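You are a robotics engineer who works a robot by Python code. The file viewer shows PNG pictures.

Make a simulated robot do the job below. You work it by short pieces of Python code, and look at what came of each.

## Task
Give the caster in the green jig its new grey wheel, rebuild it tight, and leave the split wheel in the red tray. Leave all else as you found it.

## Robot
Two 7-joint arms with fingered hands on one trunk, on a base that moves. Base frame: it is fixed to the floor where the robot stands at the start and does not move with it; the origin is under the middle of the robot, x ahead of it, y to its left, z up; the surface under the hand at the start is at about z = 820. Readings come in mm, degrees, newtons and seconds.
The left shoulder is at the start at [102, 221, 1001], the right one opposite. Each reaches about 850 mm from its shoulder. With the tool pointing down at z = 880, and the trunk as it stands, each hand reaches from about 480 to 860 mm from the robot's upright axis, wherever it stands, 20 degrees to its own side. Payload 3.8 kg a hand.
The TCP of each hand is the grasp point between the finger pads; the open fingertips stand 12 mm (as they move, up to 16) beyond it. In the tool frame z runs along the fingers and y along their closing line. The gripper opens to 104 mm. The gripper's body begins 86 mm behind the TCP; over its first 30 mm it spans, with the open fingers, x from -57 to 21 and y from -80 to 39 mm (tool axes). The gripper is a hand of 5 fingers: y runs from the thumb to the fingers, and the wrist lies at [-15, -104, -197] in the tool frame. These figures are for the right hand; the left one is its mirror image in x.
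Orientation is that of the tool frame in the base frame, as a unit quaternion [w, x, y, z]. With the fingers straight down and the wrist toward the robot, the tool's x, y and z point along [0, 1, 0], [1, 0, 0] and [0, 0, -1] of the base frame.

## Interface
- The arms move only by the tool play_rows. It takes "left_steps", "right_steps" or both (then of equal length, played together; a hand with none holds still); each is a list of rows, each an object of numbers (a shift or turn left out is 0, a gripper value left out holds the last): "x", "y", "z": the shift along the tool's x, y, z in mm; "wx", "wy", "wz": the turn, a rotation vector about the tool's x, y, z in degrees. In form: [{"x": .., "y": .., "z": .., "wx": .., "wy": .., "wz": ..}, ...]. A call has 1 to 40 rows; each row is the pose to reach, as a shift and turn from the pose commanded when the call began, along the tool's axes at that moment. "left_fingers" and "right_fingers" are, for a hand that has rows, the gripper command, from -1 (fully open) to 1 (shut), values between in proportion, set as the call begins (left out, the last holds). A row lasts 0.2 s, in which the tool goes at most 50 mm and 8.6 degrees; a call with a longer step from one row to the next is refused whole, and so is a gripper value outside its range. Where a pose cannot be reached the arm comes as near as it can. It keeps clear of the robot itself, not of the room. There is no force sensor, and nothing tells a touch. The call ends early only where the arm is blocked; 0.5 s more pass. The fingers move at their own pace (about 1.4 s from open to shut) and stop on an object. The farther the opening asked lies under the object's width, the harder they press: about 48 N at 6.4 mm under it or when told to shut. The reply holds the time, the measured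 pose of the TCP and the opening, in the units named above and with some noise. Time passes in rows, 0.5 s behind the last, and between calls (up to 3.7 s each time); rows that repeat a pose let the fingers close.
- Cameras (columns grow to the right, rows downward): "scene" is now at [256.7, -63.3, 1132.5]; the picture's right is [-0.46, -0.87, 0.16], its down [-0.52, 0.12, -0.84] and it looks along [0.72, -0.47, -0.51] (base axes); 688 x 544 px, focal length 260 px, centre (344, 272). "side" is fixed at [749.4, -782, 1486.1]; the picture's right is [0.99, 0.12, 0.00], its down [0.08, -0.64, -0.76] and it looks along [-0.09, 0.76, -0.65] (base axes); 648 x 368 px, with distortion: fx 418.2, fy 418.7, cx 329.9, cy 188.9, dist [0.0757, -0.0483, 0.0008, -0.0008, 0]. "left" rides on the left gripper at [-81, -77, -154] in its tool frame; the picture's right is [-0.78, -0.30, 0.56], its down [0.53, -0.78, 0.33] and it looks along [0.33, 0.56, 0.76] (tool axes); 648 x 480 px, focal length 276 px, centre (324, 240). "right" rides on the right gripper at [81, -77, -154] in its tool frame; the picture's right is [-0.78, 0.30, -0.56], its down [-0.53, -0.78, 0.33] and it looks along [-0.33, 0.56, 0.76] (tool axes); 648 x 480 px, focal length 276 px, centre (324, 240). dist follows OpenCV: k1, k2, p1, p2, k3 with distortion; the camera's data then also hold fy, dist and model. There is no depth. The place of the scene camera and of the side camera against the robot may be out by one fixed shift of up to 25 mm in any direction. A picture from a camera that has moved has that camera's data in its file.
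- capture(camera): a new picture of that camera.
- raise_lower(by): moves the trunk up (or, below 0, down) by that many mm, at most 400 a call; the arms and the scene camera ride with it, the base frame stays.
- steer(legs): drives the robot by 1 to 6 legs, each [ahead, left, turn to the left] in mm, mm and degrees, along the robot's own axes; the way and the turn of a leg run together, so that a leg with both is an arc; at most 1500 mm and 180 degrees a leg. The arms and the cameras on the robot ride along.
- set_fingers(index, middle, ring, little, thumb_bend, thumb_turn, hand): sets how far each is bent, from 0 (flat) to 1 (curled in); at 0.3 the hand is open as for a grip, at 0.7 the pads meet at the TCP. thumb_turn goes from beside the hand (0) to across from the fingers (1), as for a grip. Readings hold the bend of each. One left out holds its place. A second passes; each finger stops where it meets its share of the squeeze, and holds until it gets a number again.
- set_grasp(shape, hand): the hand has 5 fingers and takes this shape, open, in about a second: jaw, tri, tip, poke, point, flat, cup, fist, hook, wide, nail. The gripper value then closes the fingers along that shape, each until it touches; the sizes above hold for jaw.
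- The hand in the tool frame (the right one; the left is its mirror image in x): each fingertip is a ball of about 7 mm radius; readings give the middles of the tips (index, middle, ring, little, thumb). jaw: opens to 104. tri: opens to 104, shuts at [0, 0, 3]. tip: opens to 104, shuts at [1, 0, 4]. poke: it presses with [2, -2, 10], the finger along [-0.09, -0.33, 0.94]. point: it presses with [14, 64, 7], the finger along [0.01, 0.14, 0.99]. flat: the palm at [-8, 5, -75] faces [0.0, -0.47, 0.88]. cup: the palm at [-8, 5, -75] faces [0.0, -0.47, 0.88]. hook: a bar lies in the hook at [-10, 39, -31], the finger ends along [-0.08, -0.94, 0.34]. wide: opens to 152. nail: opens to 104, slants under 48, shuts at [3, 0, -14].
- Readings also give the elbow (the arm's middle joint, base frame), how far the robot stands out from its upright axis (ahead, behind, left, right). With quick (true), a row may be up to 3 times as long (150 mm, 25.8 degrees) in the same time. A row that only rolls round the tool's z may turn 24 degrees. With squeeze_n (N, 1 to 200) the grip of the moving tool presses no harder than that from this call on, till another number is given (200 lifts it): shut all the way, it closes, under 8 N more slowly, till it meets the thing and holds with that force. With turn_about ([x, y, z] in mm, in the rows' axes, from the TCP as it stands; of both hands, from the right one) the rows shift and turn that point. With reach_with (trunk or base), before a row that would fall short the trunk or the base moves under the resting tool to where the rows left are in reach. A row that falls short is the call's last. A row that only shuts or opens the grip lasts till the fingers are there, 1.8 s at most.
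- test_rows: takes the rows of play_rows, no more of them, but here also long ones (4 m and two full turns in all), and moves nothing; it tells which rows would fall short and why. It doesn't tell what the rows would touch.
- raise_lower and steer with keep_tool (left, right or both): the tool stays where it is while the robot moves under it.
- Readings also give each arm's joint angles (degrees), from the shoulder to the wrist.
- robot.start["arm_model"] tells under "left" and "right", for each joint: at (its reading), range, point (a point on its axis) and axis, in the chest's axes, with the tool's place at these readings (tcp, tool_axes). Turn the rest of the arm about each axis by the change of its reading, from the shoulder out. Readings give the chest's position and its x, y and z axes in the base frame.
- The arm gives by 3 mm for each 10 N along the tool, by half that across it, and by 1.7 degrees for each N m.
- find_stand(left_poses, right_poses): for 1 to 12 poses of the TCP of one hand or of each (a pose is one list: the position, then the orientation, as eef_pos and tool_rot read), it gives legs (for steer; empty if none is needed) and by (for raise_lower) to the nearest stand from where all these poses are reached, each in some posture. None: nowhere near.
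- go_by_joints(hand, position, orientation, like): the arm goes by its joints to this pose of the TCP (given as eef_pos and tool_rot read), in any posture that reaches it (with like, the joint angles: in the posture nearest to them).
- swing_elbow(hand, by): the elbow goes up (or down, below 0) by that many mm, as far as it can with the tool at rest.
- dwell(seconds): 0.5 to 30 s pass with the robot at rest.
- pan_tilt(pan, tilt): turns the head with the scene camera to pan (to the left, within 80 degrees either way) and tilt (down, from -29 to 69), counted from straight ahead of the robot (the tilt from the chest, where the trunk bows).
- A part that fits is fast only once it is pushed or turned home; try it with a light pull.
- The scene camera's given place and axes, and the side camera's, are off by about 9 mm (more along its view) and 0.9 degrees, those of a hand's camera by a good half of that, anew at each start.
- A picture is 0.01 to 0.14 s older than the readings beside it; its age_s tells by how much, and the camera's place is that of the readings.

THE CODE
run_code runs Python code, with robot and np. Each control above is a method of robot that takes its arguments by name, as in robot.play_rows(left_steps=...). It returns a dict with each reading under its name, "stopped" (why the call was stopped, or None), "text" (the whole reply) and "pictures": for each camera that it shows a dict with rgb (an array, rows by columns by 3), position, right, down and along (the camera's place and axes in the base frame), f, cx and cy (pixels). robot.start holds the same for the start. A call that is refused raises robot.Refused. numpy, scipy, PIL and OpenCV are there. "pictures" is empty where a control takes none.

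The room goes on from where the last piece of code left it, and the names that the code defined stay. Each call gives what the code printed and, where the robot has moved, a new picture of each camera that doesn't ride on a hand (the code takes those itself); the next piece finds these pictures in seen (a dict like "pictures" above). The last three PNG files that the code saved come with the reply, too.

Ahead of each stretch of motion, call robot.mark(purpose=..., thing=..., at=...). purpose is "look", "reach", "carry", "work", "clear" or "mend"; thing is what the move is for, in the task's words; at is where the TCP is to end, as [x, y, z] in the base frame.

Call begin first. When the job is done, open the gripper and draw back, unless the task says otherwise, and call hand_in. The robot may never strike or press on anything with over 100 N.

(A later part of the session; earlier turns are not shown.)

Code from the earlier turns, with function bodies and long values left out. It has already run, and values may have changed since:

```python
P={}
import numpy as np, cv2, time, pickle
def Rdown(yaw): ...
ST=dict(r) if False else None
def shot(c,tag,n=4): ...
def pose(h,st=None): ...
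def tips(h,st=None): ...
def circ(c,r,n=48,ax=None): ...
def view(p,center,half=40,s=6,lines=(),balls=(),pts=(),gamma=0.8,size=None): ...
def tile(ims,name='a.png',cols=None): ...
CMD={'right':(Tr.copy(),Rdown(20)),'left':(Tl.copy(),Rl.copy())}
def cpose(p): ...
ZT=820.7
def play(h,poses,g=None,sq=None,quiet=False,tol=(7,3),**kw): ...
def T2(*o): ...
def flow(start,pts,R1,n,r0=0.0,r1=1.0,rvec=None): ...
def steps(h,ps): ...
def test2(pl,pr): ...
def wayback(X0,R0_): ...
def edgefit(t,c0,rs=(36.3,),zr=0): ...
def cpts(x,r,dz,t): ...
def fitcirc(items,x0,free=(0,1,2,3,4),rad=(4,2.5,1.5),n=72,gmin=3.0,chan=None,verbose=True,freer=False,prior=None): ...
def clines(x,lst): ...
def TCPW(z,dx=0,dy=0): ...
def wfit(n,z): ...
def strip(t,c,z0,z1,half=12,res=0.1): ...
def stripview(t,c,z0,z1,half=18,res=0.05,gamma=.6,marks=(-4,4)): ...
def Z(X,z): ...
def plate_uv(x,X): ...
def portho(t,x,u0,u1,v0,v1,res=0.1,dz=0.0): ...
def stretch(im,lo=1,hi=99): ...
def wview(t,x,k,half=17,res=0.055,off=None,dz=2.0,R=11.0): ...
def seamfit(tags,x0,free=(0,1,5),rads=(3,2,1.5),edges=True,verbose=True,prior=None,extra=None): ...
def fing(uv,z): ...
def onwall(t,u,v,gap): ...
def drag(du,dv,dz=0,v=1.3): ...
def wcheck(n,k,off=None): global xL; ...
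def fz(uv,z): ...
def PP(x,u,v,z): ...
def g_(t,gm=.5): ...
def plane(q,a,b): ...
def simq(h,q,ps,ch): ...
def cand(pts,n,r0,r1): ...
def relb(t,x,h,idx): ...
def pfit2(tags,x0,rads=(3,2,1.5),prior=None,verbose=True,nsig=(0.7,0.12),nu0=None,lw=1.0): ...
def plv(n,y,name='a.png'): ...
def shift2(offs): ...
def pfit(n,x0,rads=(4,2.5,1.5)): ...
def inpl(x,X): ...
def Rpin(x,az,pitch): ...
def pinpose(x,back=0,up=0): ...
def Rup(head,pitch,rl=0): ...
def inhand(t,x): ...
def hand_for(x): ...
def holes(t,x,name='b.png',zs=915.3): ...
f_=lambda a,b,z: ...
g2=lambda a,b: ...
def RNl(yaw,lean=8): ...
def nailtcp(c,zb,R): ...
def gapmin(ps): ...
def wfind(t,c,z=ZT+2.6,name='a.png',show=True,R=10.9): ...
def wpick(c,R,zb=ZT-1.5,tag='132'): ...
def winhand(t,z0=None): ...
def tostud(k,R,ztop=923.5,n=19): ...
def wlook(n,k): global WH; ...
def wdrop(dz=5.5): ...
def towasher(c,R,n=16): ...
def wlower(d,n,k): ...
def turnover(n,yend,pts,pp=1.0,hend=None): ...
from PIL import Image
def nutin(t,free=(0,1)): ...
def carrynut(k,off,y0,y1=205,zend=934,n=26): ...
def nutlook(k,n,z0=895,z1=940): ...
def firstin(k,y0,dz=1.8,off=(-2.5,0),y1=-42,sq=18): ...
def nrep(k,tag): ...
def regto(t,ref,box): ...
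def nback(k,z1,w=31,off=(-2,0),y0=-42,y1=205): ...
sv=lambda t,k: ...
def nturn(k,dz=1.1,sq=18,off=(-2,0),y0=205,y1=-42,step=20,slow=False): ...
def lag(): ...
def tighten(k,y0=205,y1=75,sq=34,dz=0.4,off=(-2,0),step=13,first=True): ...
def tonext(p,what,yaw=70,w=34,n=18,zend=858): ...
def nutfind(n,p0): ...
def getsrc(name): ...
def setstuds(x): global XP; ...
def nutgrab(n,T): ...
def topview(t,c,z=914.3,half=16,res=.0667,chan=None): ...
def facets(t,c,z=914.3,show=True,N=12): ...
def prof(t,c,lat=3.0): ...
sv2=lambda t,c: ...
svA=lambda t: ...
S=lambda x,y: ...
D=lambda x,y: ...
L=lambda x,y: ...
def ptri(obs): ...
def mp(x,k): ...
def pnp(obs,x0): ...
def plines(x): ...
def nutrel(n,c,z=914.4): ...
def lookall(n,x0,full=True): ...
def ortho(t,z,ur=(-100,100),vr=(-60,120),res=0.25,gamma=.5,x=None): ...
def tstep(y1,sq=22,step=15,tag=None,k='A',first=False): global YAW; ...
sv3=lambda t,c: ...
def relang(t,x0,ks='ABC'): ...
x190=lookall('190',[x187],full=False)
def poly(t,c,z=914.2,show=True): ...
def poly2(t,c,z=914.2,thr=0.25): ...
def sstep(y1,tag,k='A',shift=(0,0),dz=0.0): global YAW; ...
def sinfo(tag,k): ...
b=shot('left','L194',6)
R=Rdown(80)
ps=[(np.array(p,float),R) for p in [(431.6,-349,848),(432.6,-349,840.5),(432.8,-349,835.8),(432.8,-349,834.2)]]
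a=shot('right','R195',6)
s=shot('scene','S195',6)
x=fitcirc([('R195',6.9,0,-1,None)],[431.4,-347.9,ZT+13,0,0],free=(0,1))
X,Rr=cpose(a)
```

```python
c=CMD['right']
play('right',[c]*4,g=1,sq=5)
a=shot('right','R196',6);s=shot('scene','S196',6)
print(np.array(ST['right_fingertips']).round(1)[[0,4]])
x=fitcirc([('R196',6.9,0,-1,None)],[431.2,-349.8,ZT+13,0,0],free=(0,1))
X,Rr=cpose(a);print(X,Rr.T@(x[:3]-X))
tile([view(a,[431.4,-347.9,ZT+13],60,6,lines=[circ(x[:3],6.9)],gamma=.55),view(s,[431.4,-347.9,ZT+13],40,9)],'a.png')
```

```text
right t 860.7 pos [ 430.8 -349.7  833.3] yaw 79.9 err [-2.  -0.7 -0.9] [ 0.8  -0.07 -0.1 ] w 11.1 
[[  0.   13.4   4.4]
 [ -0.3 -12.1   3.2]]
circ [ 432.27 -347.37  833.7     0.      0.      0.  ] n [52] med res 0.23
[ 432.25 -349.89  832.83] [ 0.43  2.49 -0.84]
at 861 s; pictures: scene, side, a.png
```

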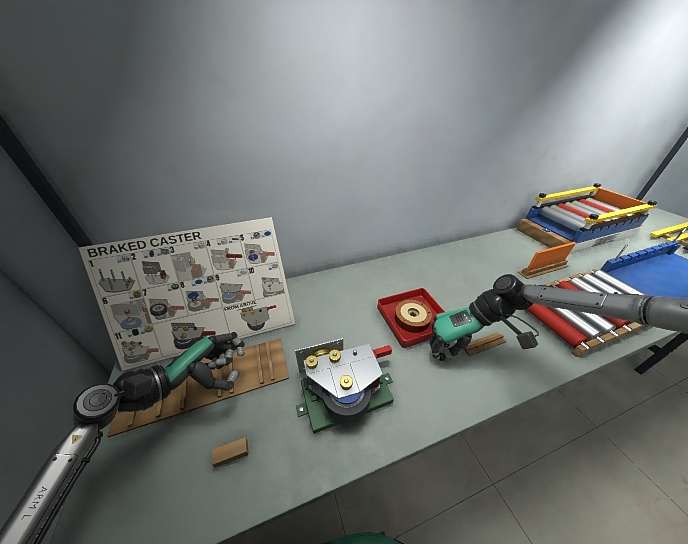

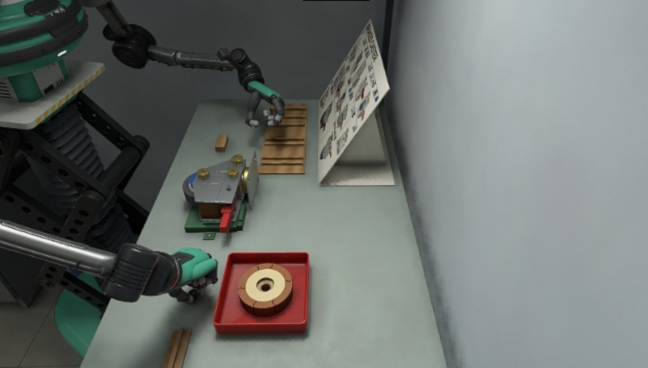

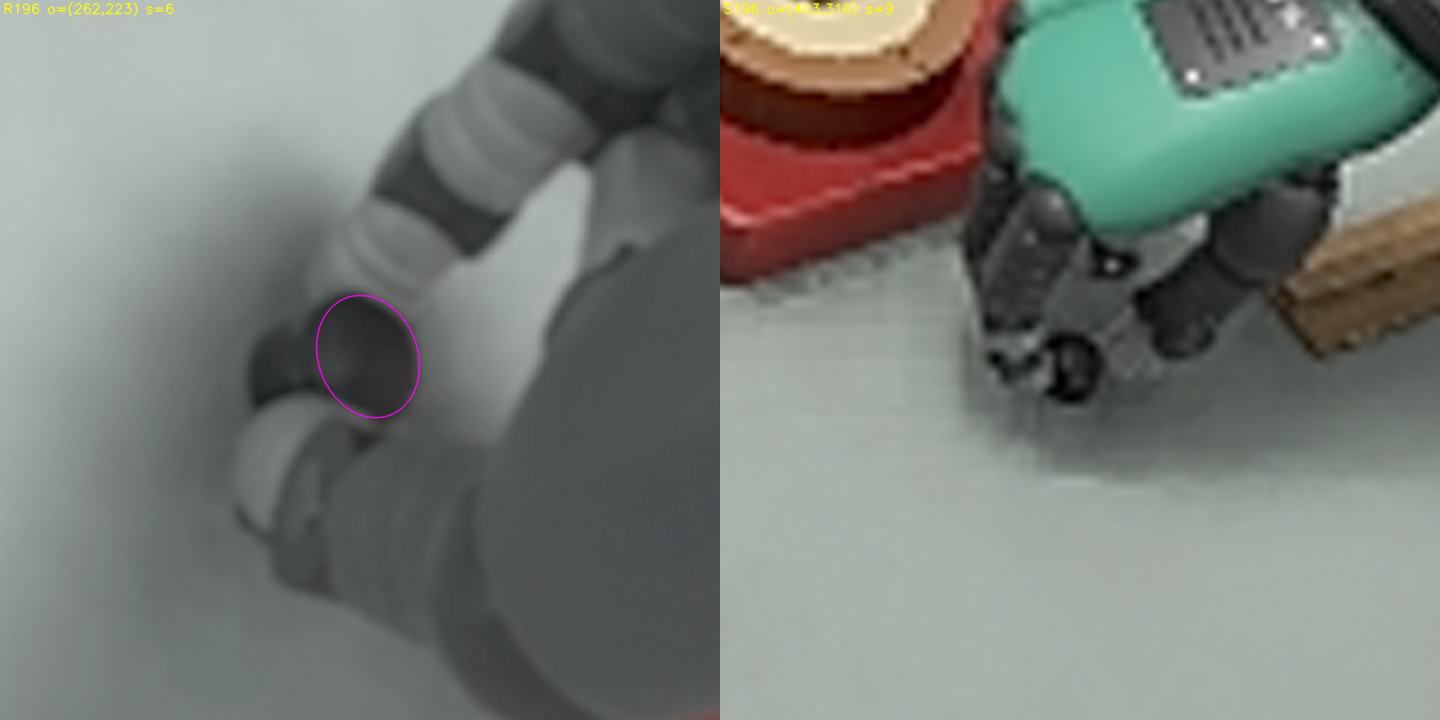

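```python
D=np.array([439.4,-124.4])
Rg=Rdown(52)
off=Rg@np.array([0.4,1.8,0])
tgt=np.array([D[0]-off[0],D[1]-off[1],927.0])
print(tgt)
ps=[(CMD['right'][0]+[0,0,6],Rdown(80))]
ps+=flow(ps[0],[(433,-346,868),(434,-310,915),(436,-230,943),(tgt[0],-160,943),(tgt[0],tgt[1]-3,935)],52,12,0.1,0.9)
ps+=[(tgt+[0,0,3],Rg),(tgt,Rg)]
print(steps('right',ps));print(np.array([p[0] for p in ps]).round(0))
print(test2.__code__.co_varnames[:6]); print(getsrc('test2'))
```

```text
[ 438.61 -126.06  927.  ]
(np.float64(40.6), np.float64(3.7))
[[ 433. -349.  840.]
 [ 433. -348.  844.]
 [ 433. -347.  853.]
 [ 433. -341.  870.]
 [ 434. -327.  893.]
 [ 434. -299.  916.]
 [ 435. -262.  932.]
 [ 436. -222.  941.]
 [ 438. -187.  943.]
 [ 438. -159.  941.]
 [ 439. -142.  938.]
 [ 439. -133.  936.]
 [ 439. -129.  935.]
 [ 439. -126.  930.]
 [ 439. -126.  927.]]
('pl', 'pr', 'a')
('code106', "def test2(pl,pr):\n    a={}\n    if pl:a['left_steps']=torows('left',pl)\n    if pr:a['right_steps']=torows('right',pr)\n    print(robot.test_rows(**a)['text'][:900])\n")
at 861 s; pictures: none, as the robot has not moved
```

```python
test2(None,ps)
robot.mark(purpose='carry',thing='the black cap',at=[float(tgt[0]),float(tgt[1]),911.0])
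play('right',ps)
a=shot('right','R197',6);b=shot('left','L197',6);s=shot('scene','S197',6)
print(np.array(ST['right_fingertips']).round(1)[[0,4]],cpose(a)[0])
tile([view(a,[D[0],D[1],915],60,6,gamma=.6),view(b,[D[0],D[1],915],30,12,gamma=.6)],'a.png')
tile([stripview('R197',D,893,935,marks=(-7,-4,0,4,7)),stripview('L197',D,893,935,marks=(-7,-4,0,4,7))],'b.png')
```

```text
every row is in reach
right fingertips at the last pose, as now bent (base frame): [[445.0, -116.0, 923.0], [442.0, -134.0, 983.0], [452.0, -147.0, 990.0], [461.0, -154.0, 995.0], [429.0, -135.0, 924.0]]
right t 864.2 pos [ 436.8 -123.9  927.2] yaw 51.9 err [-1.81  2.16  0.2 ] [ 0.62  0.03 -0.07] w 11.2 
[[  1.3  13.1   4.1]
 [ -0.3 -12.1   3.2]] [ 437.85 -123.8   925.76]
at 864 s; pictures: scene, side, a.png, b.png
```

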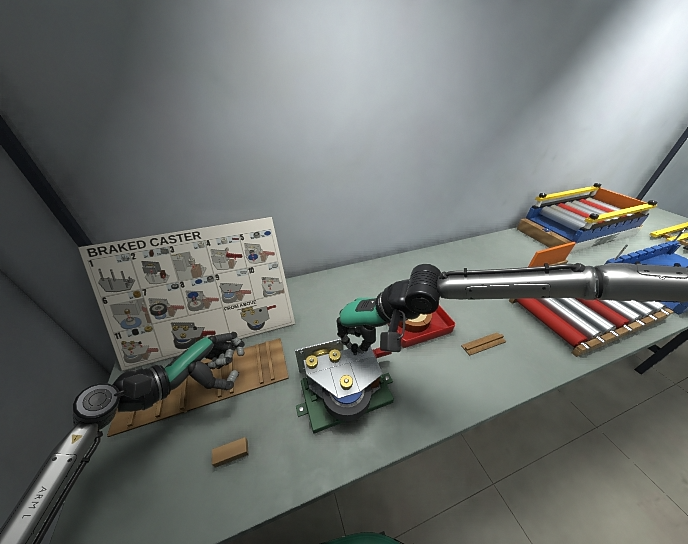

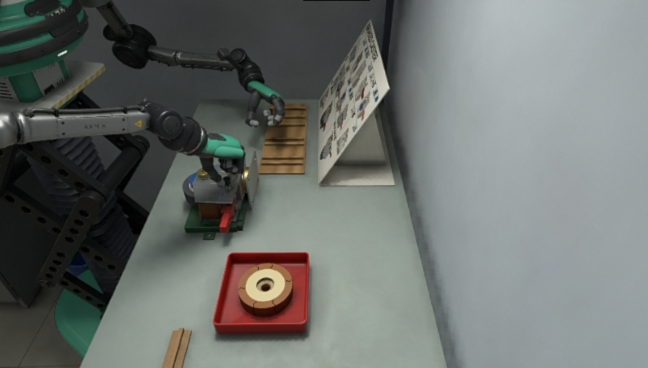

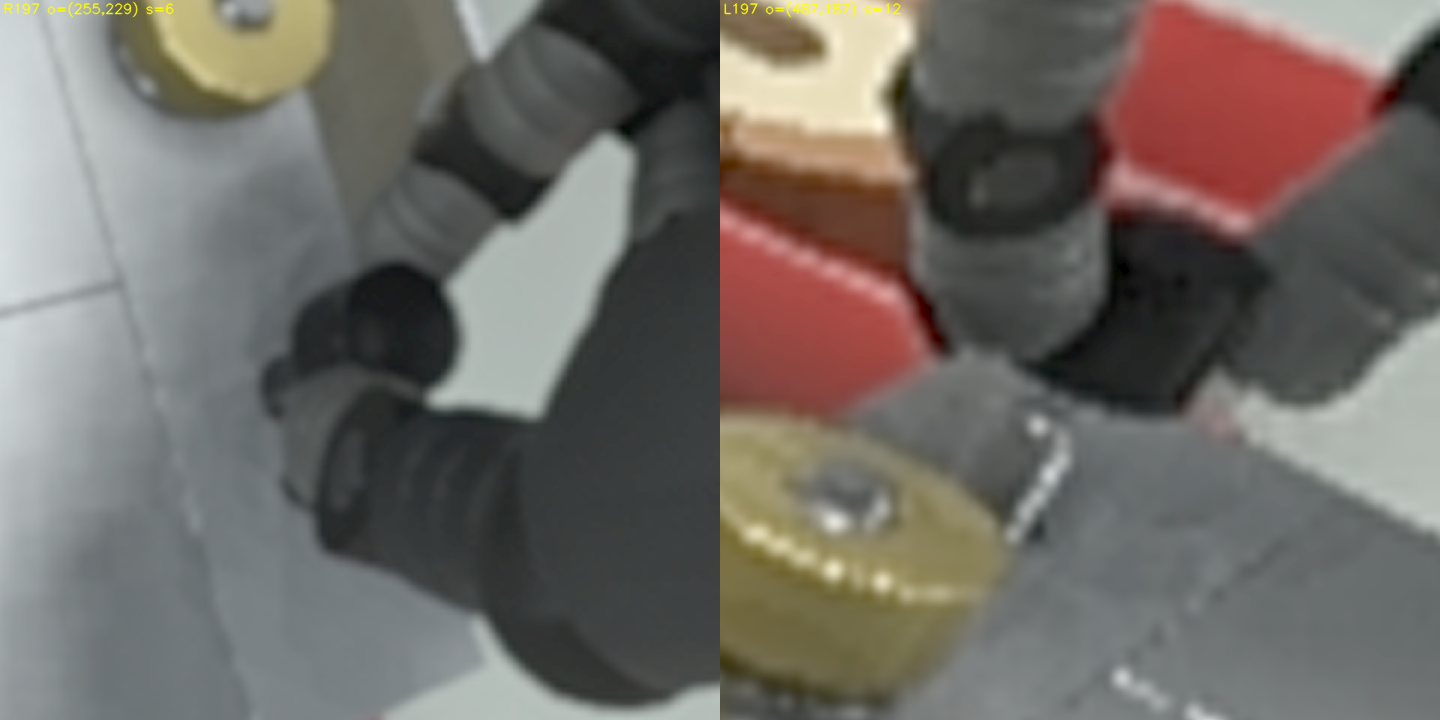

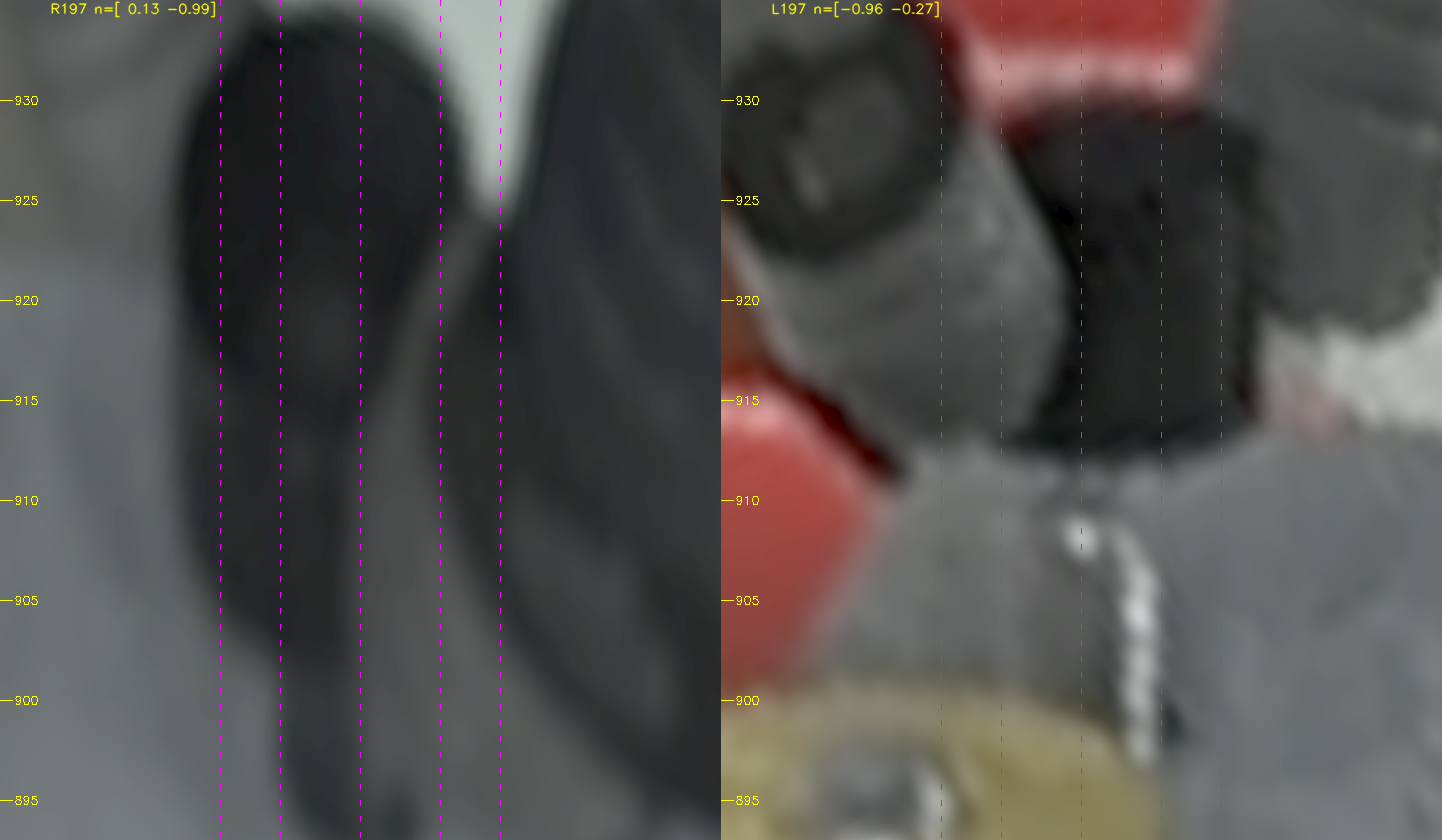

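```python
X,Rr=cpose(P['R197'])
xc=fitcirc([('R197',7.2,0,-1,[(-60,170)]),('R197',7.2,-13,-1,[(95,190)])],[438,-122.5,926.6,0,0],free=(0,1),freer=True)
print(Rr.T@(xc[:3]-X))
xc2=fitcirc([('R197',7.2,0,-1,[(-60,170)]),('R197',7.2,-13,-1,[(95,190)]),('L197',7.2,-13,-1,[(90,195)]),('L197',7.2,0,-1,[(230,330)])],xc,free=(0,1,2,3,4),freer=True)
xs=seamfit(['L197','R197','S197'],x190,rads=(3,2,1.5));print({k:mp(xs,k)[:2].round(1).tolist() for k in 'ABCD'})
def enh(im,lo,hi): return np.clip((im.astype(float)-lo)/(hi-lo)*255,0,255).astype(np.uint8)
tile([enh(stripview('R197',D,883,935,res=.0625,marks=(-7,-4,0,4,7)),20,140),enh(stripview('L197',D,883,935,res=.0625,marks=(-7,-4,0,4,7)),20,160),stripview('S197',D,883,935,res=.0625,marks=(-7,-4,0,4,7))],'b.png')
tile([view(P['R197'],[D[0],D[1],915],35,11,gamma=.5,lines=[circ(xc[:3],7.2+xc[5]),circ(xc[:3]-[0,0,13],7.2+xc[5]),circ([D[0],D[1],897.9],4.5),circ([D[0],D[1],908],4)]),view(P['L197'],[D[0],D[1],912],28,13,gamma=.6,lines=[circ(xc[:3],7.2+xc[5]),circ(xc[:3]-[0,0,13],7.2+xc[5]),circ([D[0],D[1],897.9],4.5),circ([D[0],D[1],908],4)])],'a.png')
```

```text
circ [ 438.65 -122.69  926.6     0.      0.      0.3 ] n [42, 20] med res 0.10
[ 0.06  1.37 -0.83]
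circ [ 436.73 -122.97  928.62    0.37   -4.08    0.29] n [43, 20, 22, 21] med res 0.10
plate ['L197', 'R197', 'S197'] [ -4.47   0.8  897.9    0.     0.    -3.76] n [19, 16, 45, 36, 21, 14, 14, 19, 19, 44, 29, 25, 27, 8, 19, 19, 40, 35, 25] med 0.40
{'A': [431.9, -29.5], 'B': [435.7, -78.8], 'C': [372.6, -90.1], 'D': [439.7, -124.9]}
at 864 s; pictures: b.png, a.png
```

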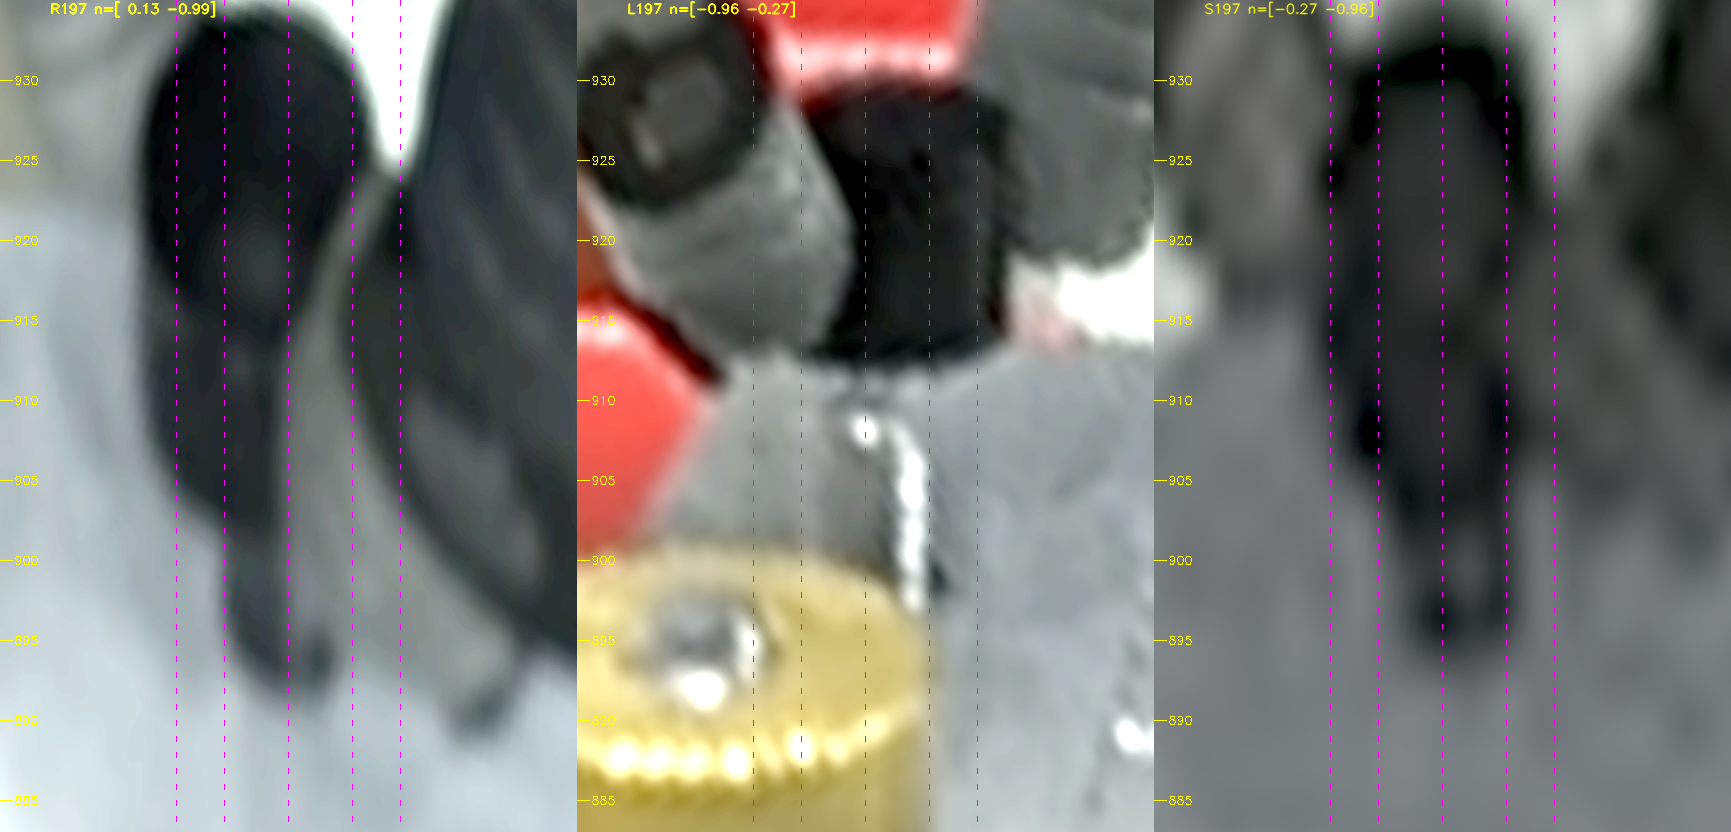

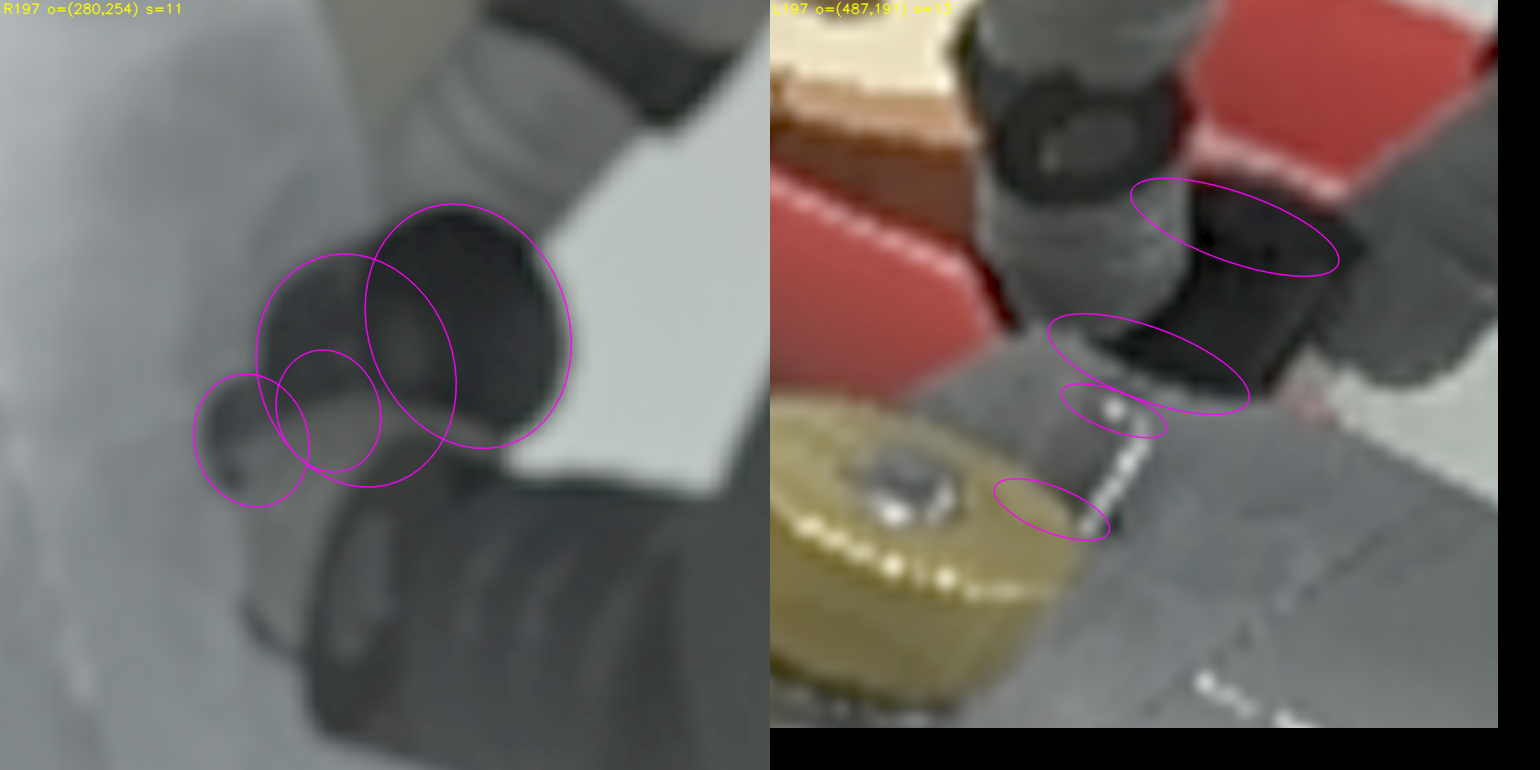

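```python
X0,R=CMD['right']
ps=[(X0+[1.2,-1.4,-2],R),(X0+[1.5,-1.8,-4],R)]
play('right',ps)
def caplook(n):
    a=shot('right','R'+n,6);b=shot('left','L'+n,6);s=shot('scene','S'+n,6)
    X,Rr=cpose(a);c0=X+Rr@np.array([0.06,1.37,-0.83])
    xc=fitcirc([('R'+n,7.5,0,-1,[(-60,170)])],[*c0,0,0],free=(0,1));print('cam tcp',X.round(2),'cap in hand',(Rr.T@(xc[:3]-X)).round(2),np.array(ST['right_fingertips']).round(1)[[0,4]].tolist())
    mk=(-7.4,-4,0,4,7.4)
    tile([enh(stripview('R'+n,D,883,935,res=.0625,marks=mk),20,140),enh(stripview('L'+n,D,883,935,res=.0625,marks=mk),20,160),stripview('S'+n,D,883,935,res=.0625,marks=mk)],'b.png')
    tile([view(a,[D[0],D[1],910],35,11,gamma=.5),view(b,[D[0],D[1],908],28,13,gamma=.6)],'a.png')
caplook('198')
```

```text
right t 864.9 pos [ 437.9 -125.3  923.1] yaw 51.9 err [-2.21  2.56  0.1 ] [ 0.62  0.03 -0.07] w 11.2 
circ [ 439.85 -125.17  922.44    0.      0.      0.  ] n [42] med res 0.15
cam tcp [ 439.28 -127.39  921.6 ] cap in hand [ 0.91  2.11 -0.82] [[1.3, 13.1, 4.1], [-0.3, -12.1, 3.2]]
at 865 s; pictures: scene, side, b.png, a.png
```

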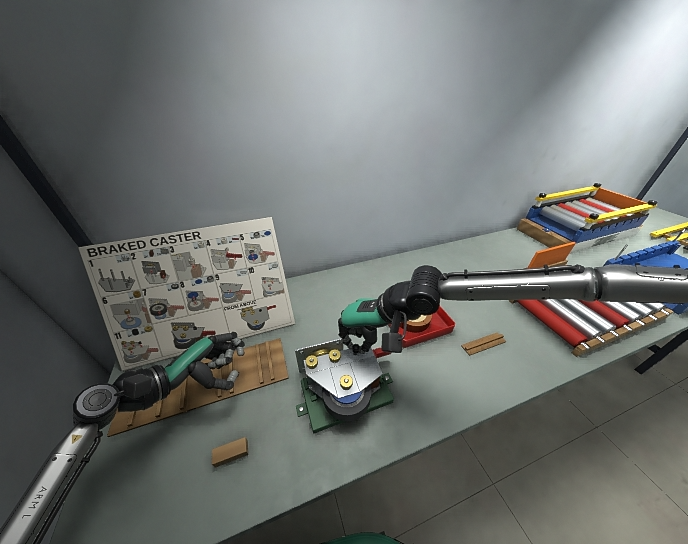

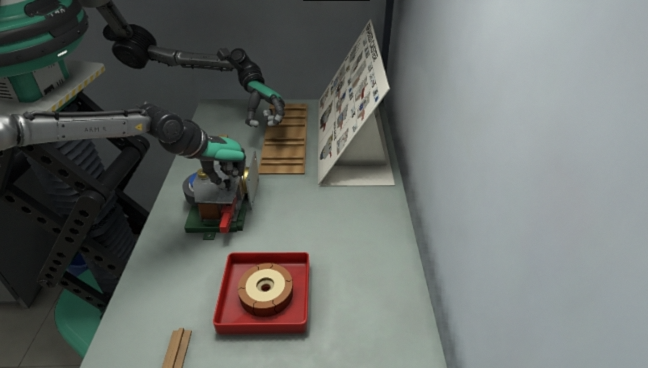

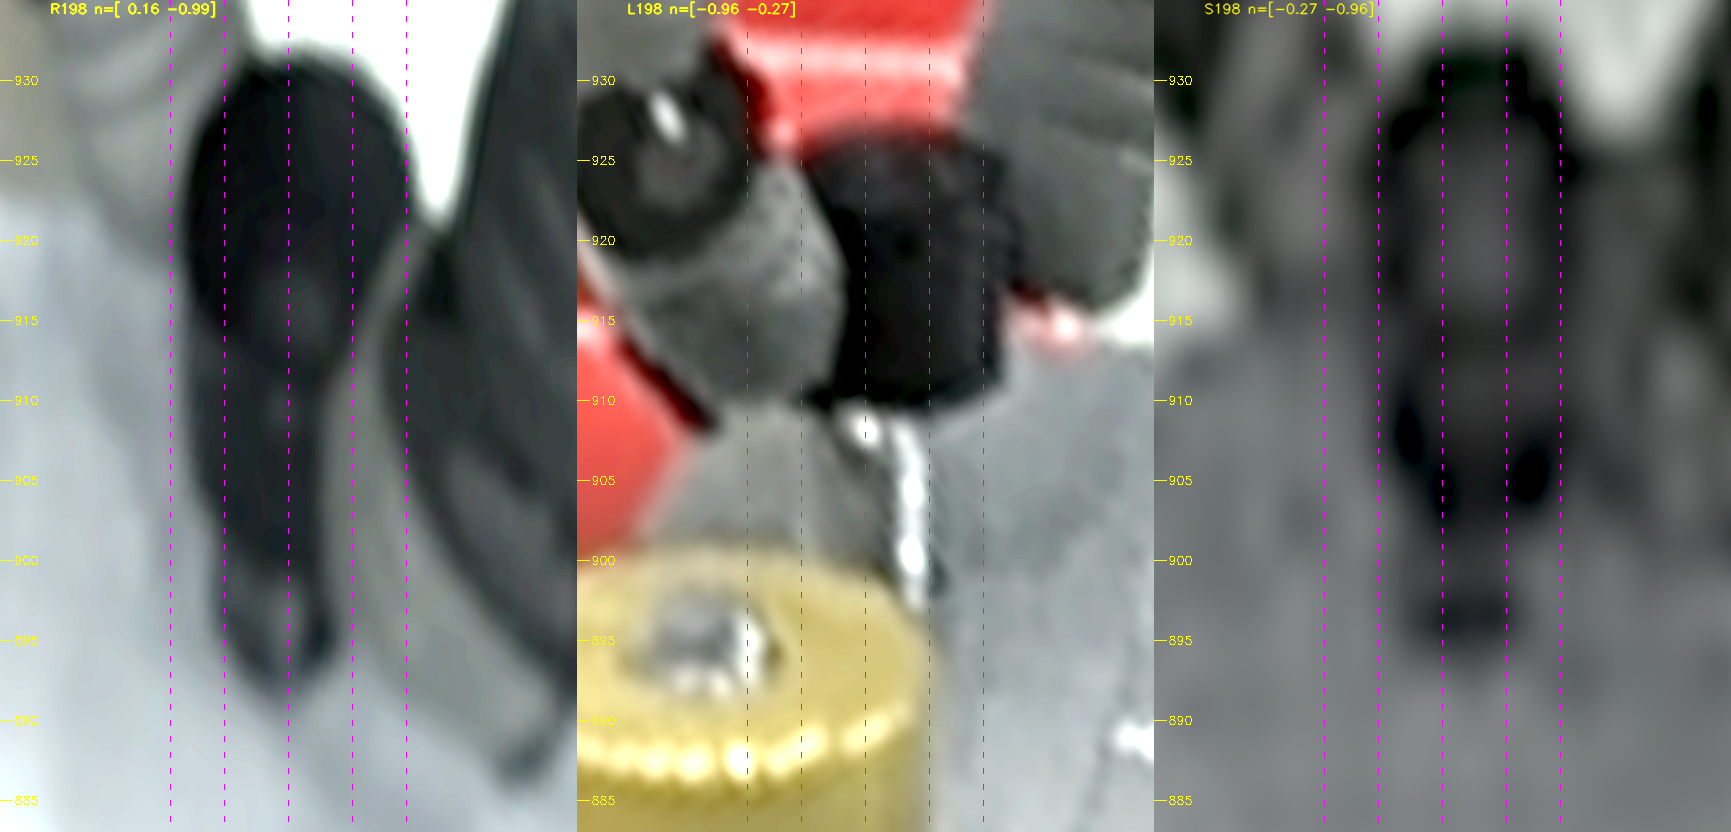

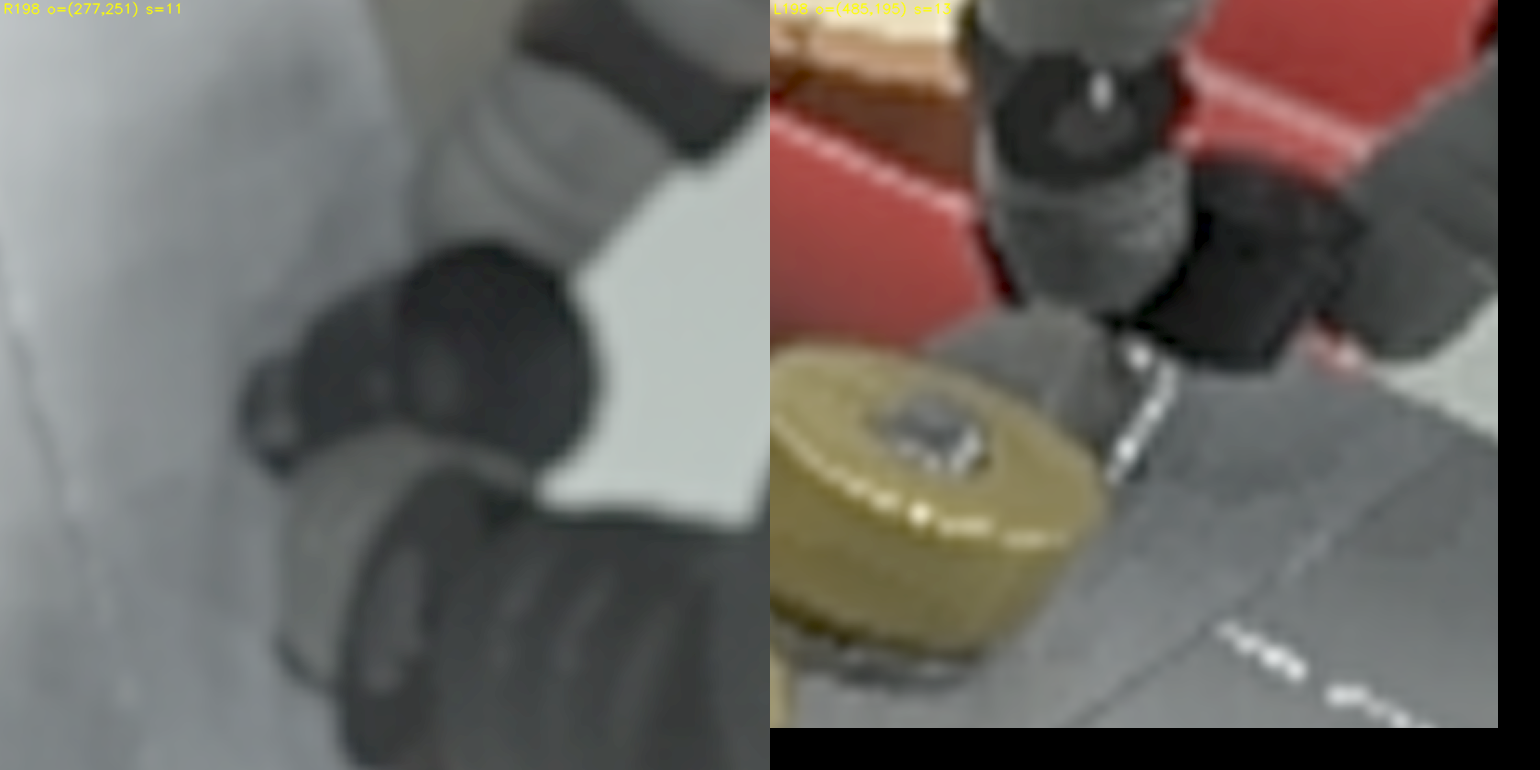

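```python
X0,R=CMD['right']
ps=[(X0+[0.6,0.7,-1],R),(X0+[0.6,0.7,-3],R)]
play('right',ps)
caplook('199')
```

```text
right t 865.7 pos [ 439.9 -127.4  919.2] yaw 51.9 err [-0.81 -0.24 -0.8 ] [ 0.62  0.03 -0.07] w 11.2 
circ [ 440.29 -126.62  921.74    0.      0.      0.  ] n [42] med res 0.10
cam tcp [ 440.72 -127.81  920.9 ] cap in hand [ 1.07  0.68 -0.83] [[1.3, 13.1, 4.1], [-0.3, -12.1, 3.2]]
at 866 s; pictures: scene, side, b.png, a.png
```

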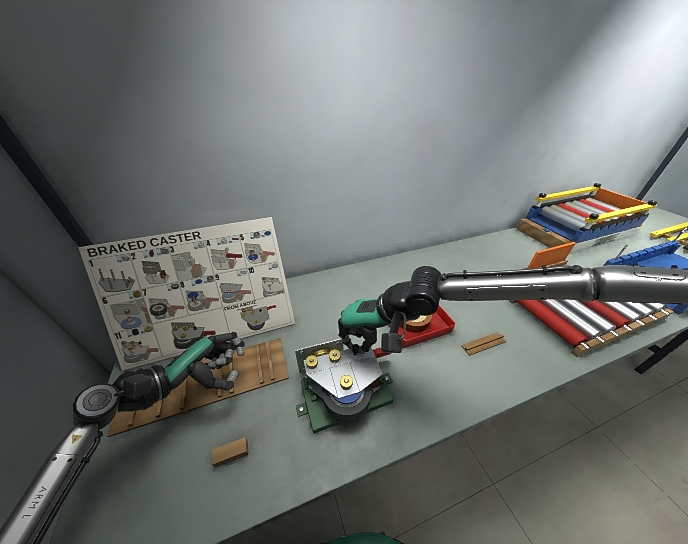

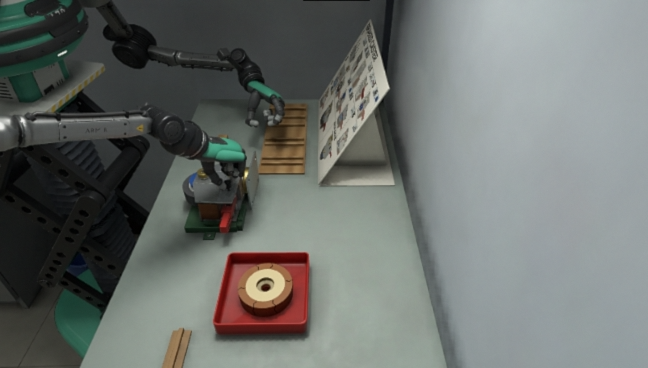

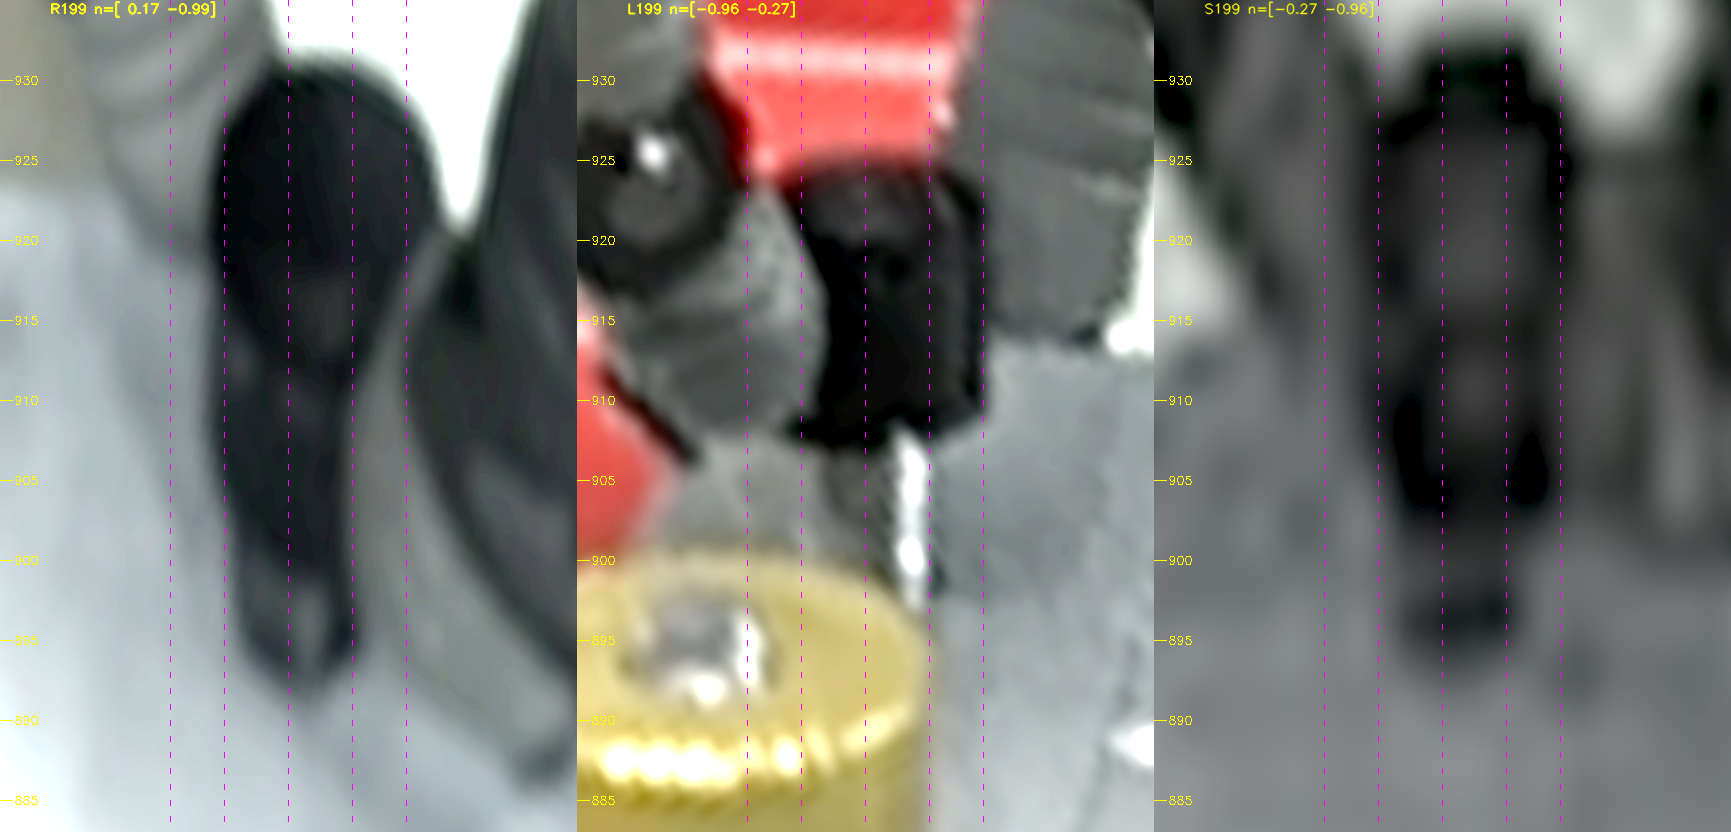

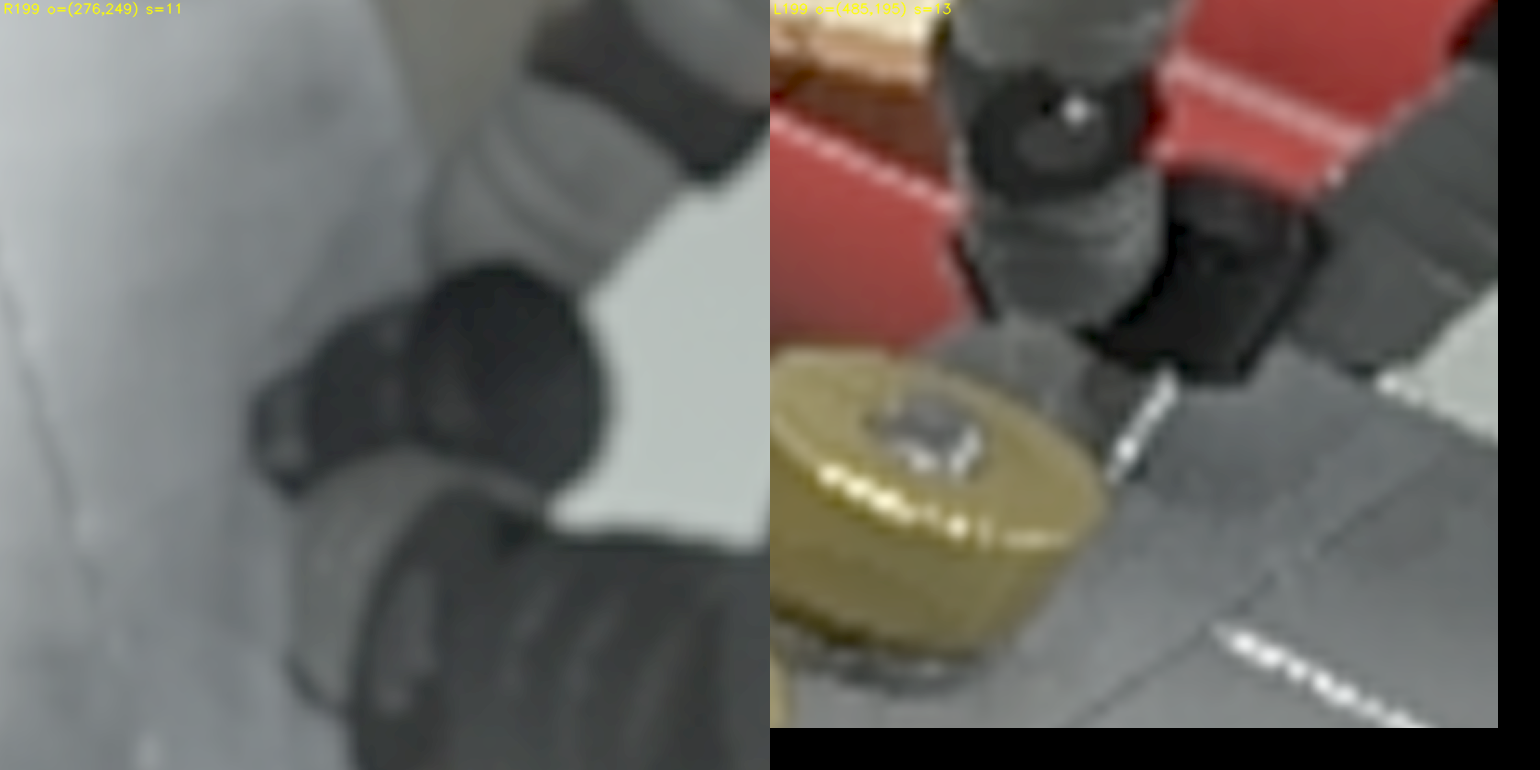

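```python
X0,R=CMD['right']
ps=[(X0+[-0.2,1.3,-0.5],R),(X0+[-0.3,1.5,-2.5],R)]
play('right',ps)
caplook('200')
```

```text
right t 866.5 pos [ 438.1 -125.9  917.7] yaw 51.9 err [-2.31 -0.24  0.2 ] [ 0.62  0.03 -0.07] w 11.2 
circ [ 439.44 -124.04  917.08    0.      0.      0.  ] n [41] med res 0.20
cam tcp [ 437.92 -124.64  916.24] cap in hand [-0.82  1.42 -0.84] [[1.3, 13.1, 4.1], [-0.3, -12.1, 3.2]]
at 866 s; pictures: scene, side, b.png, a.png
```

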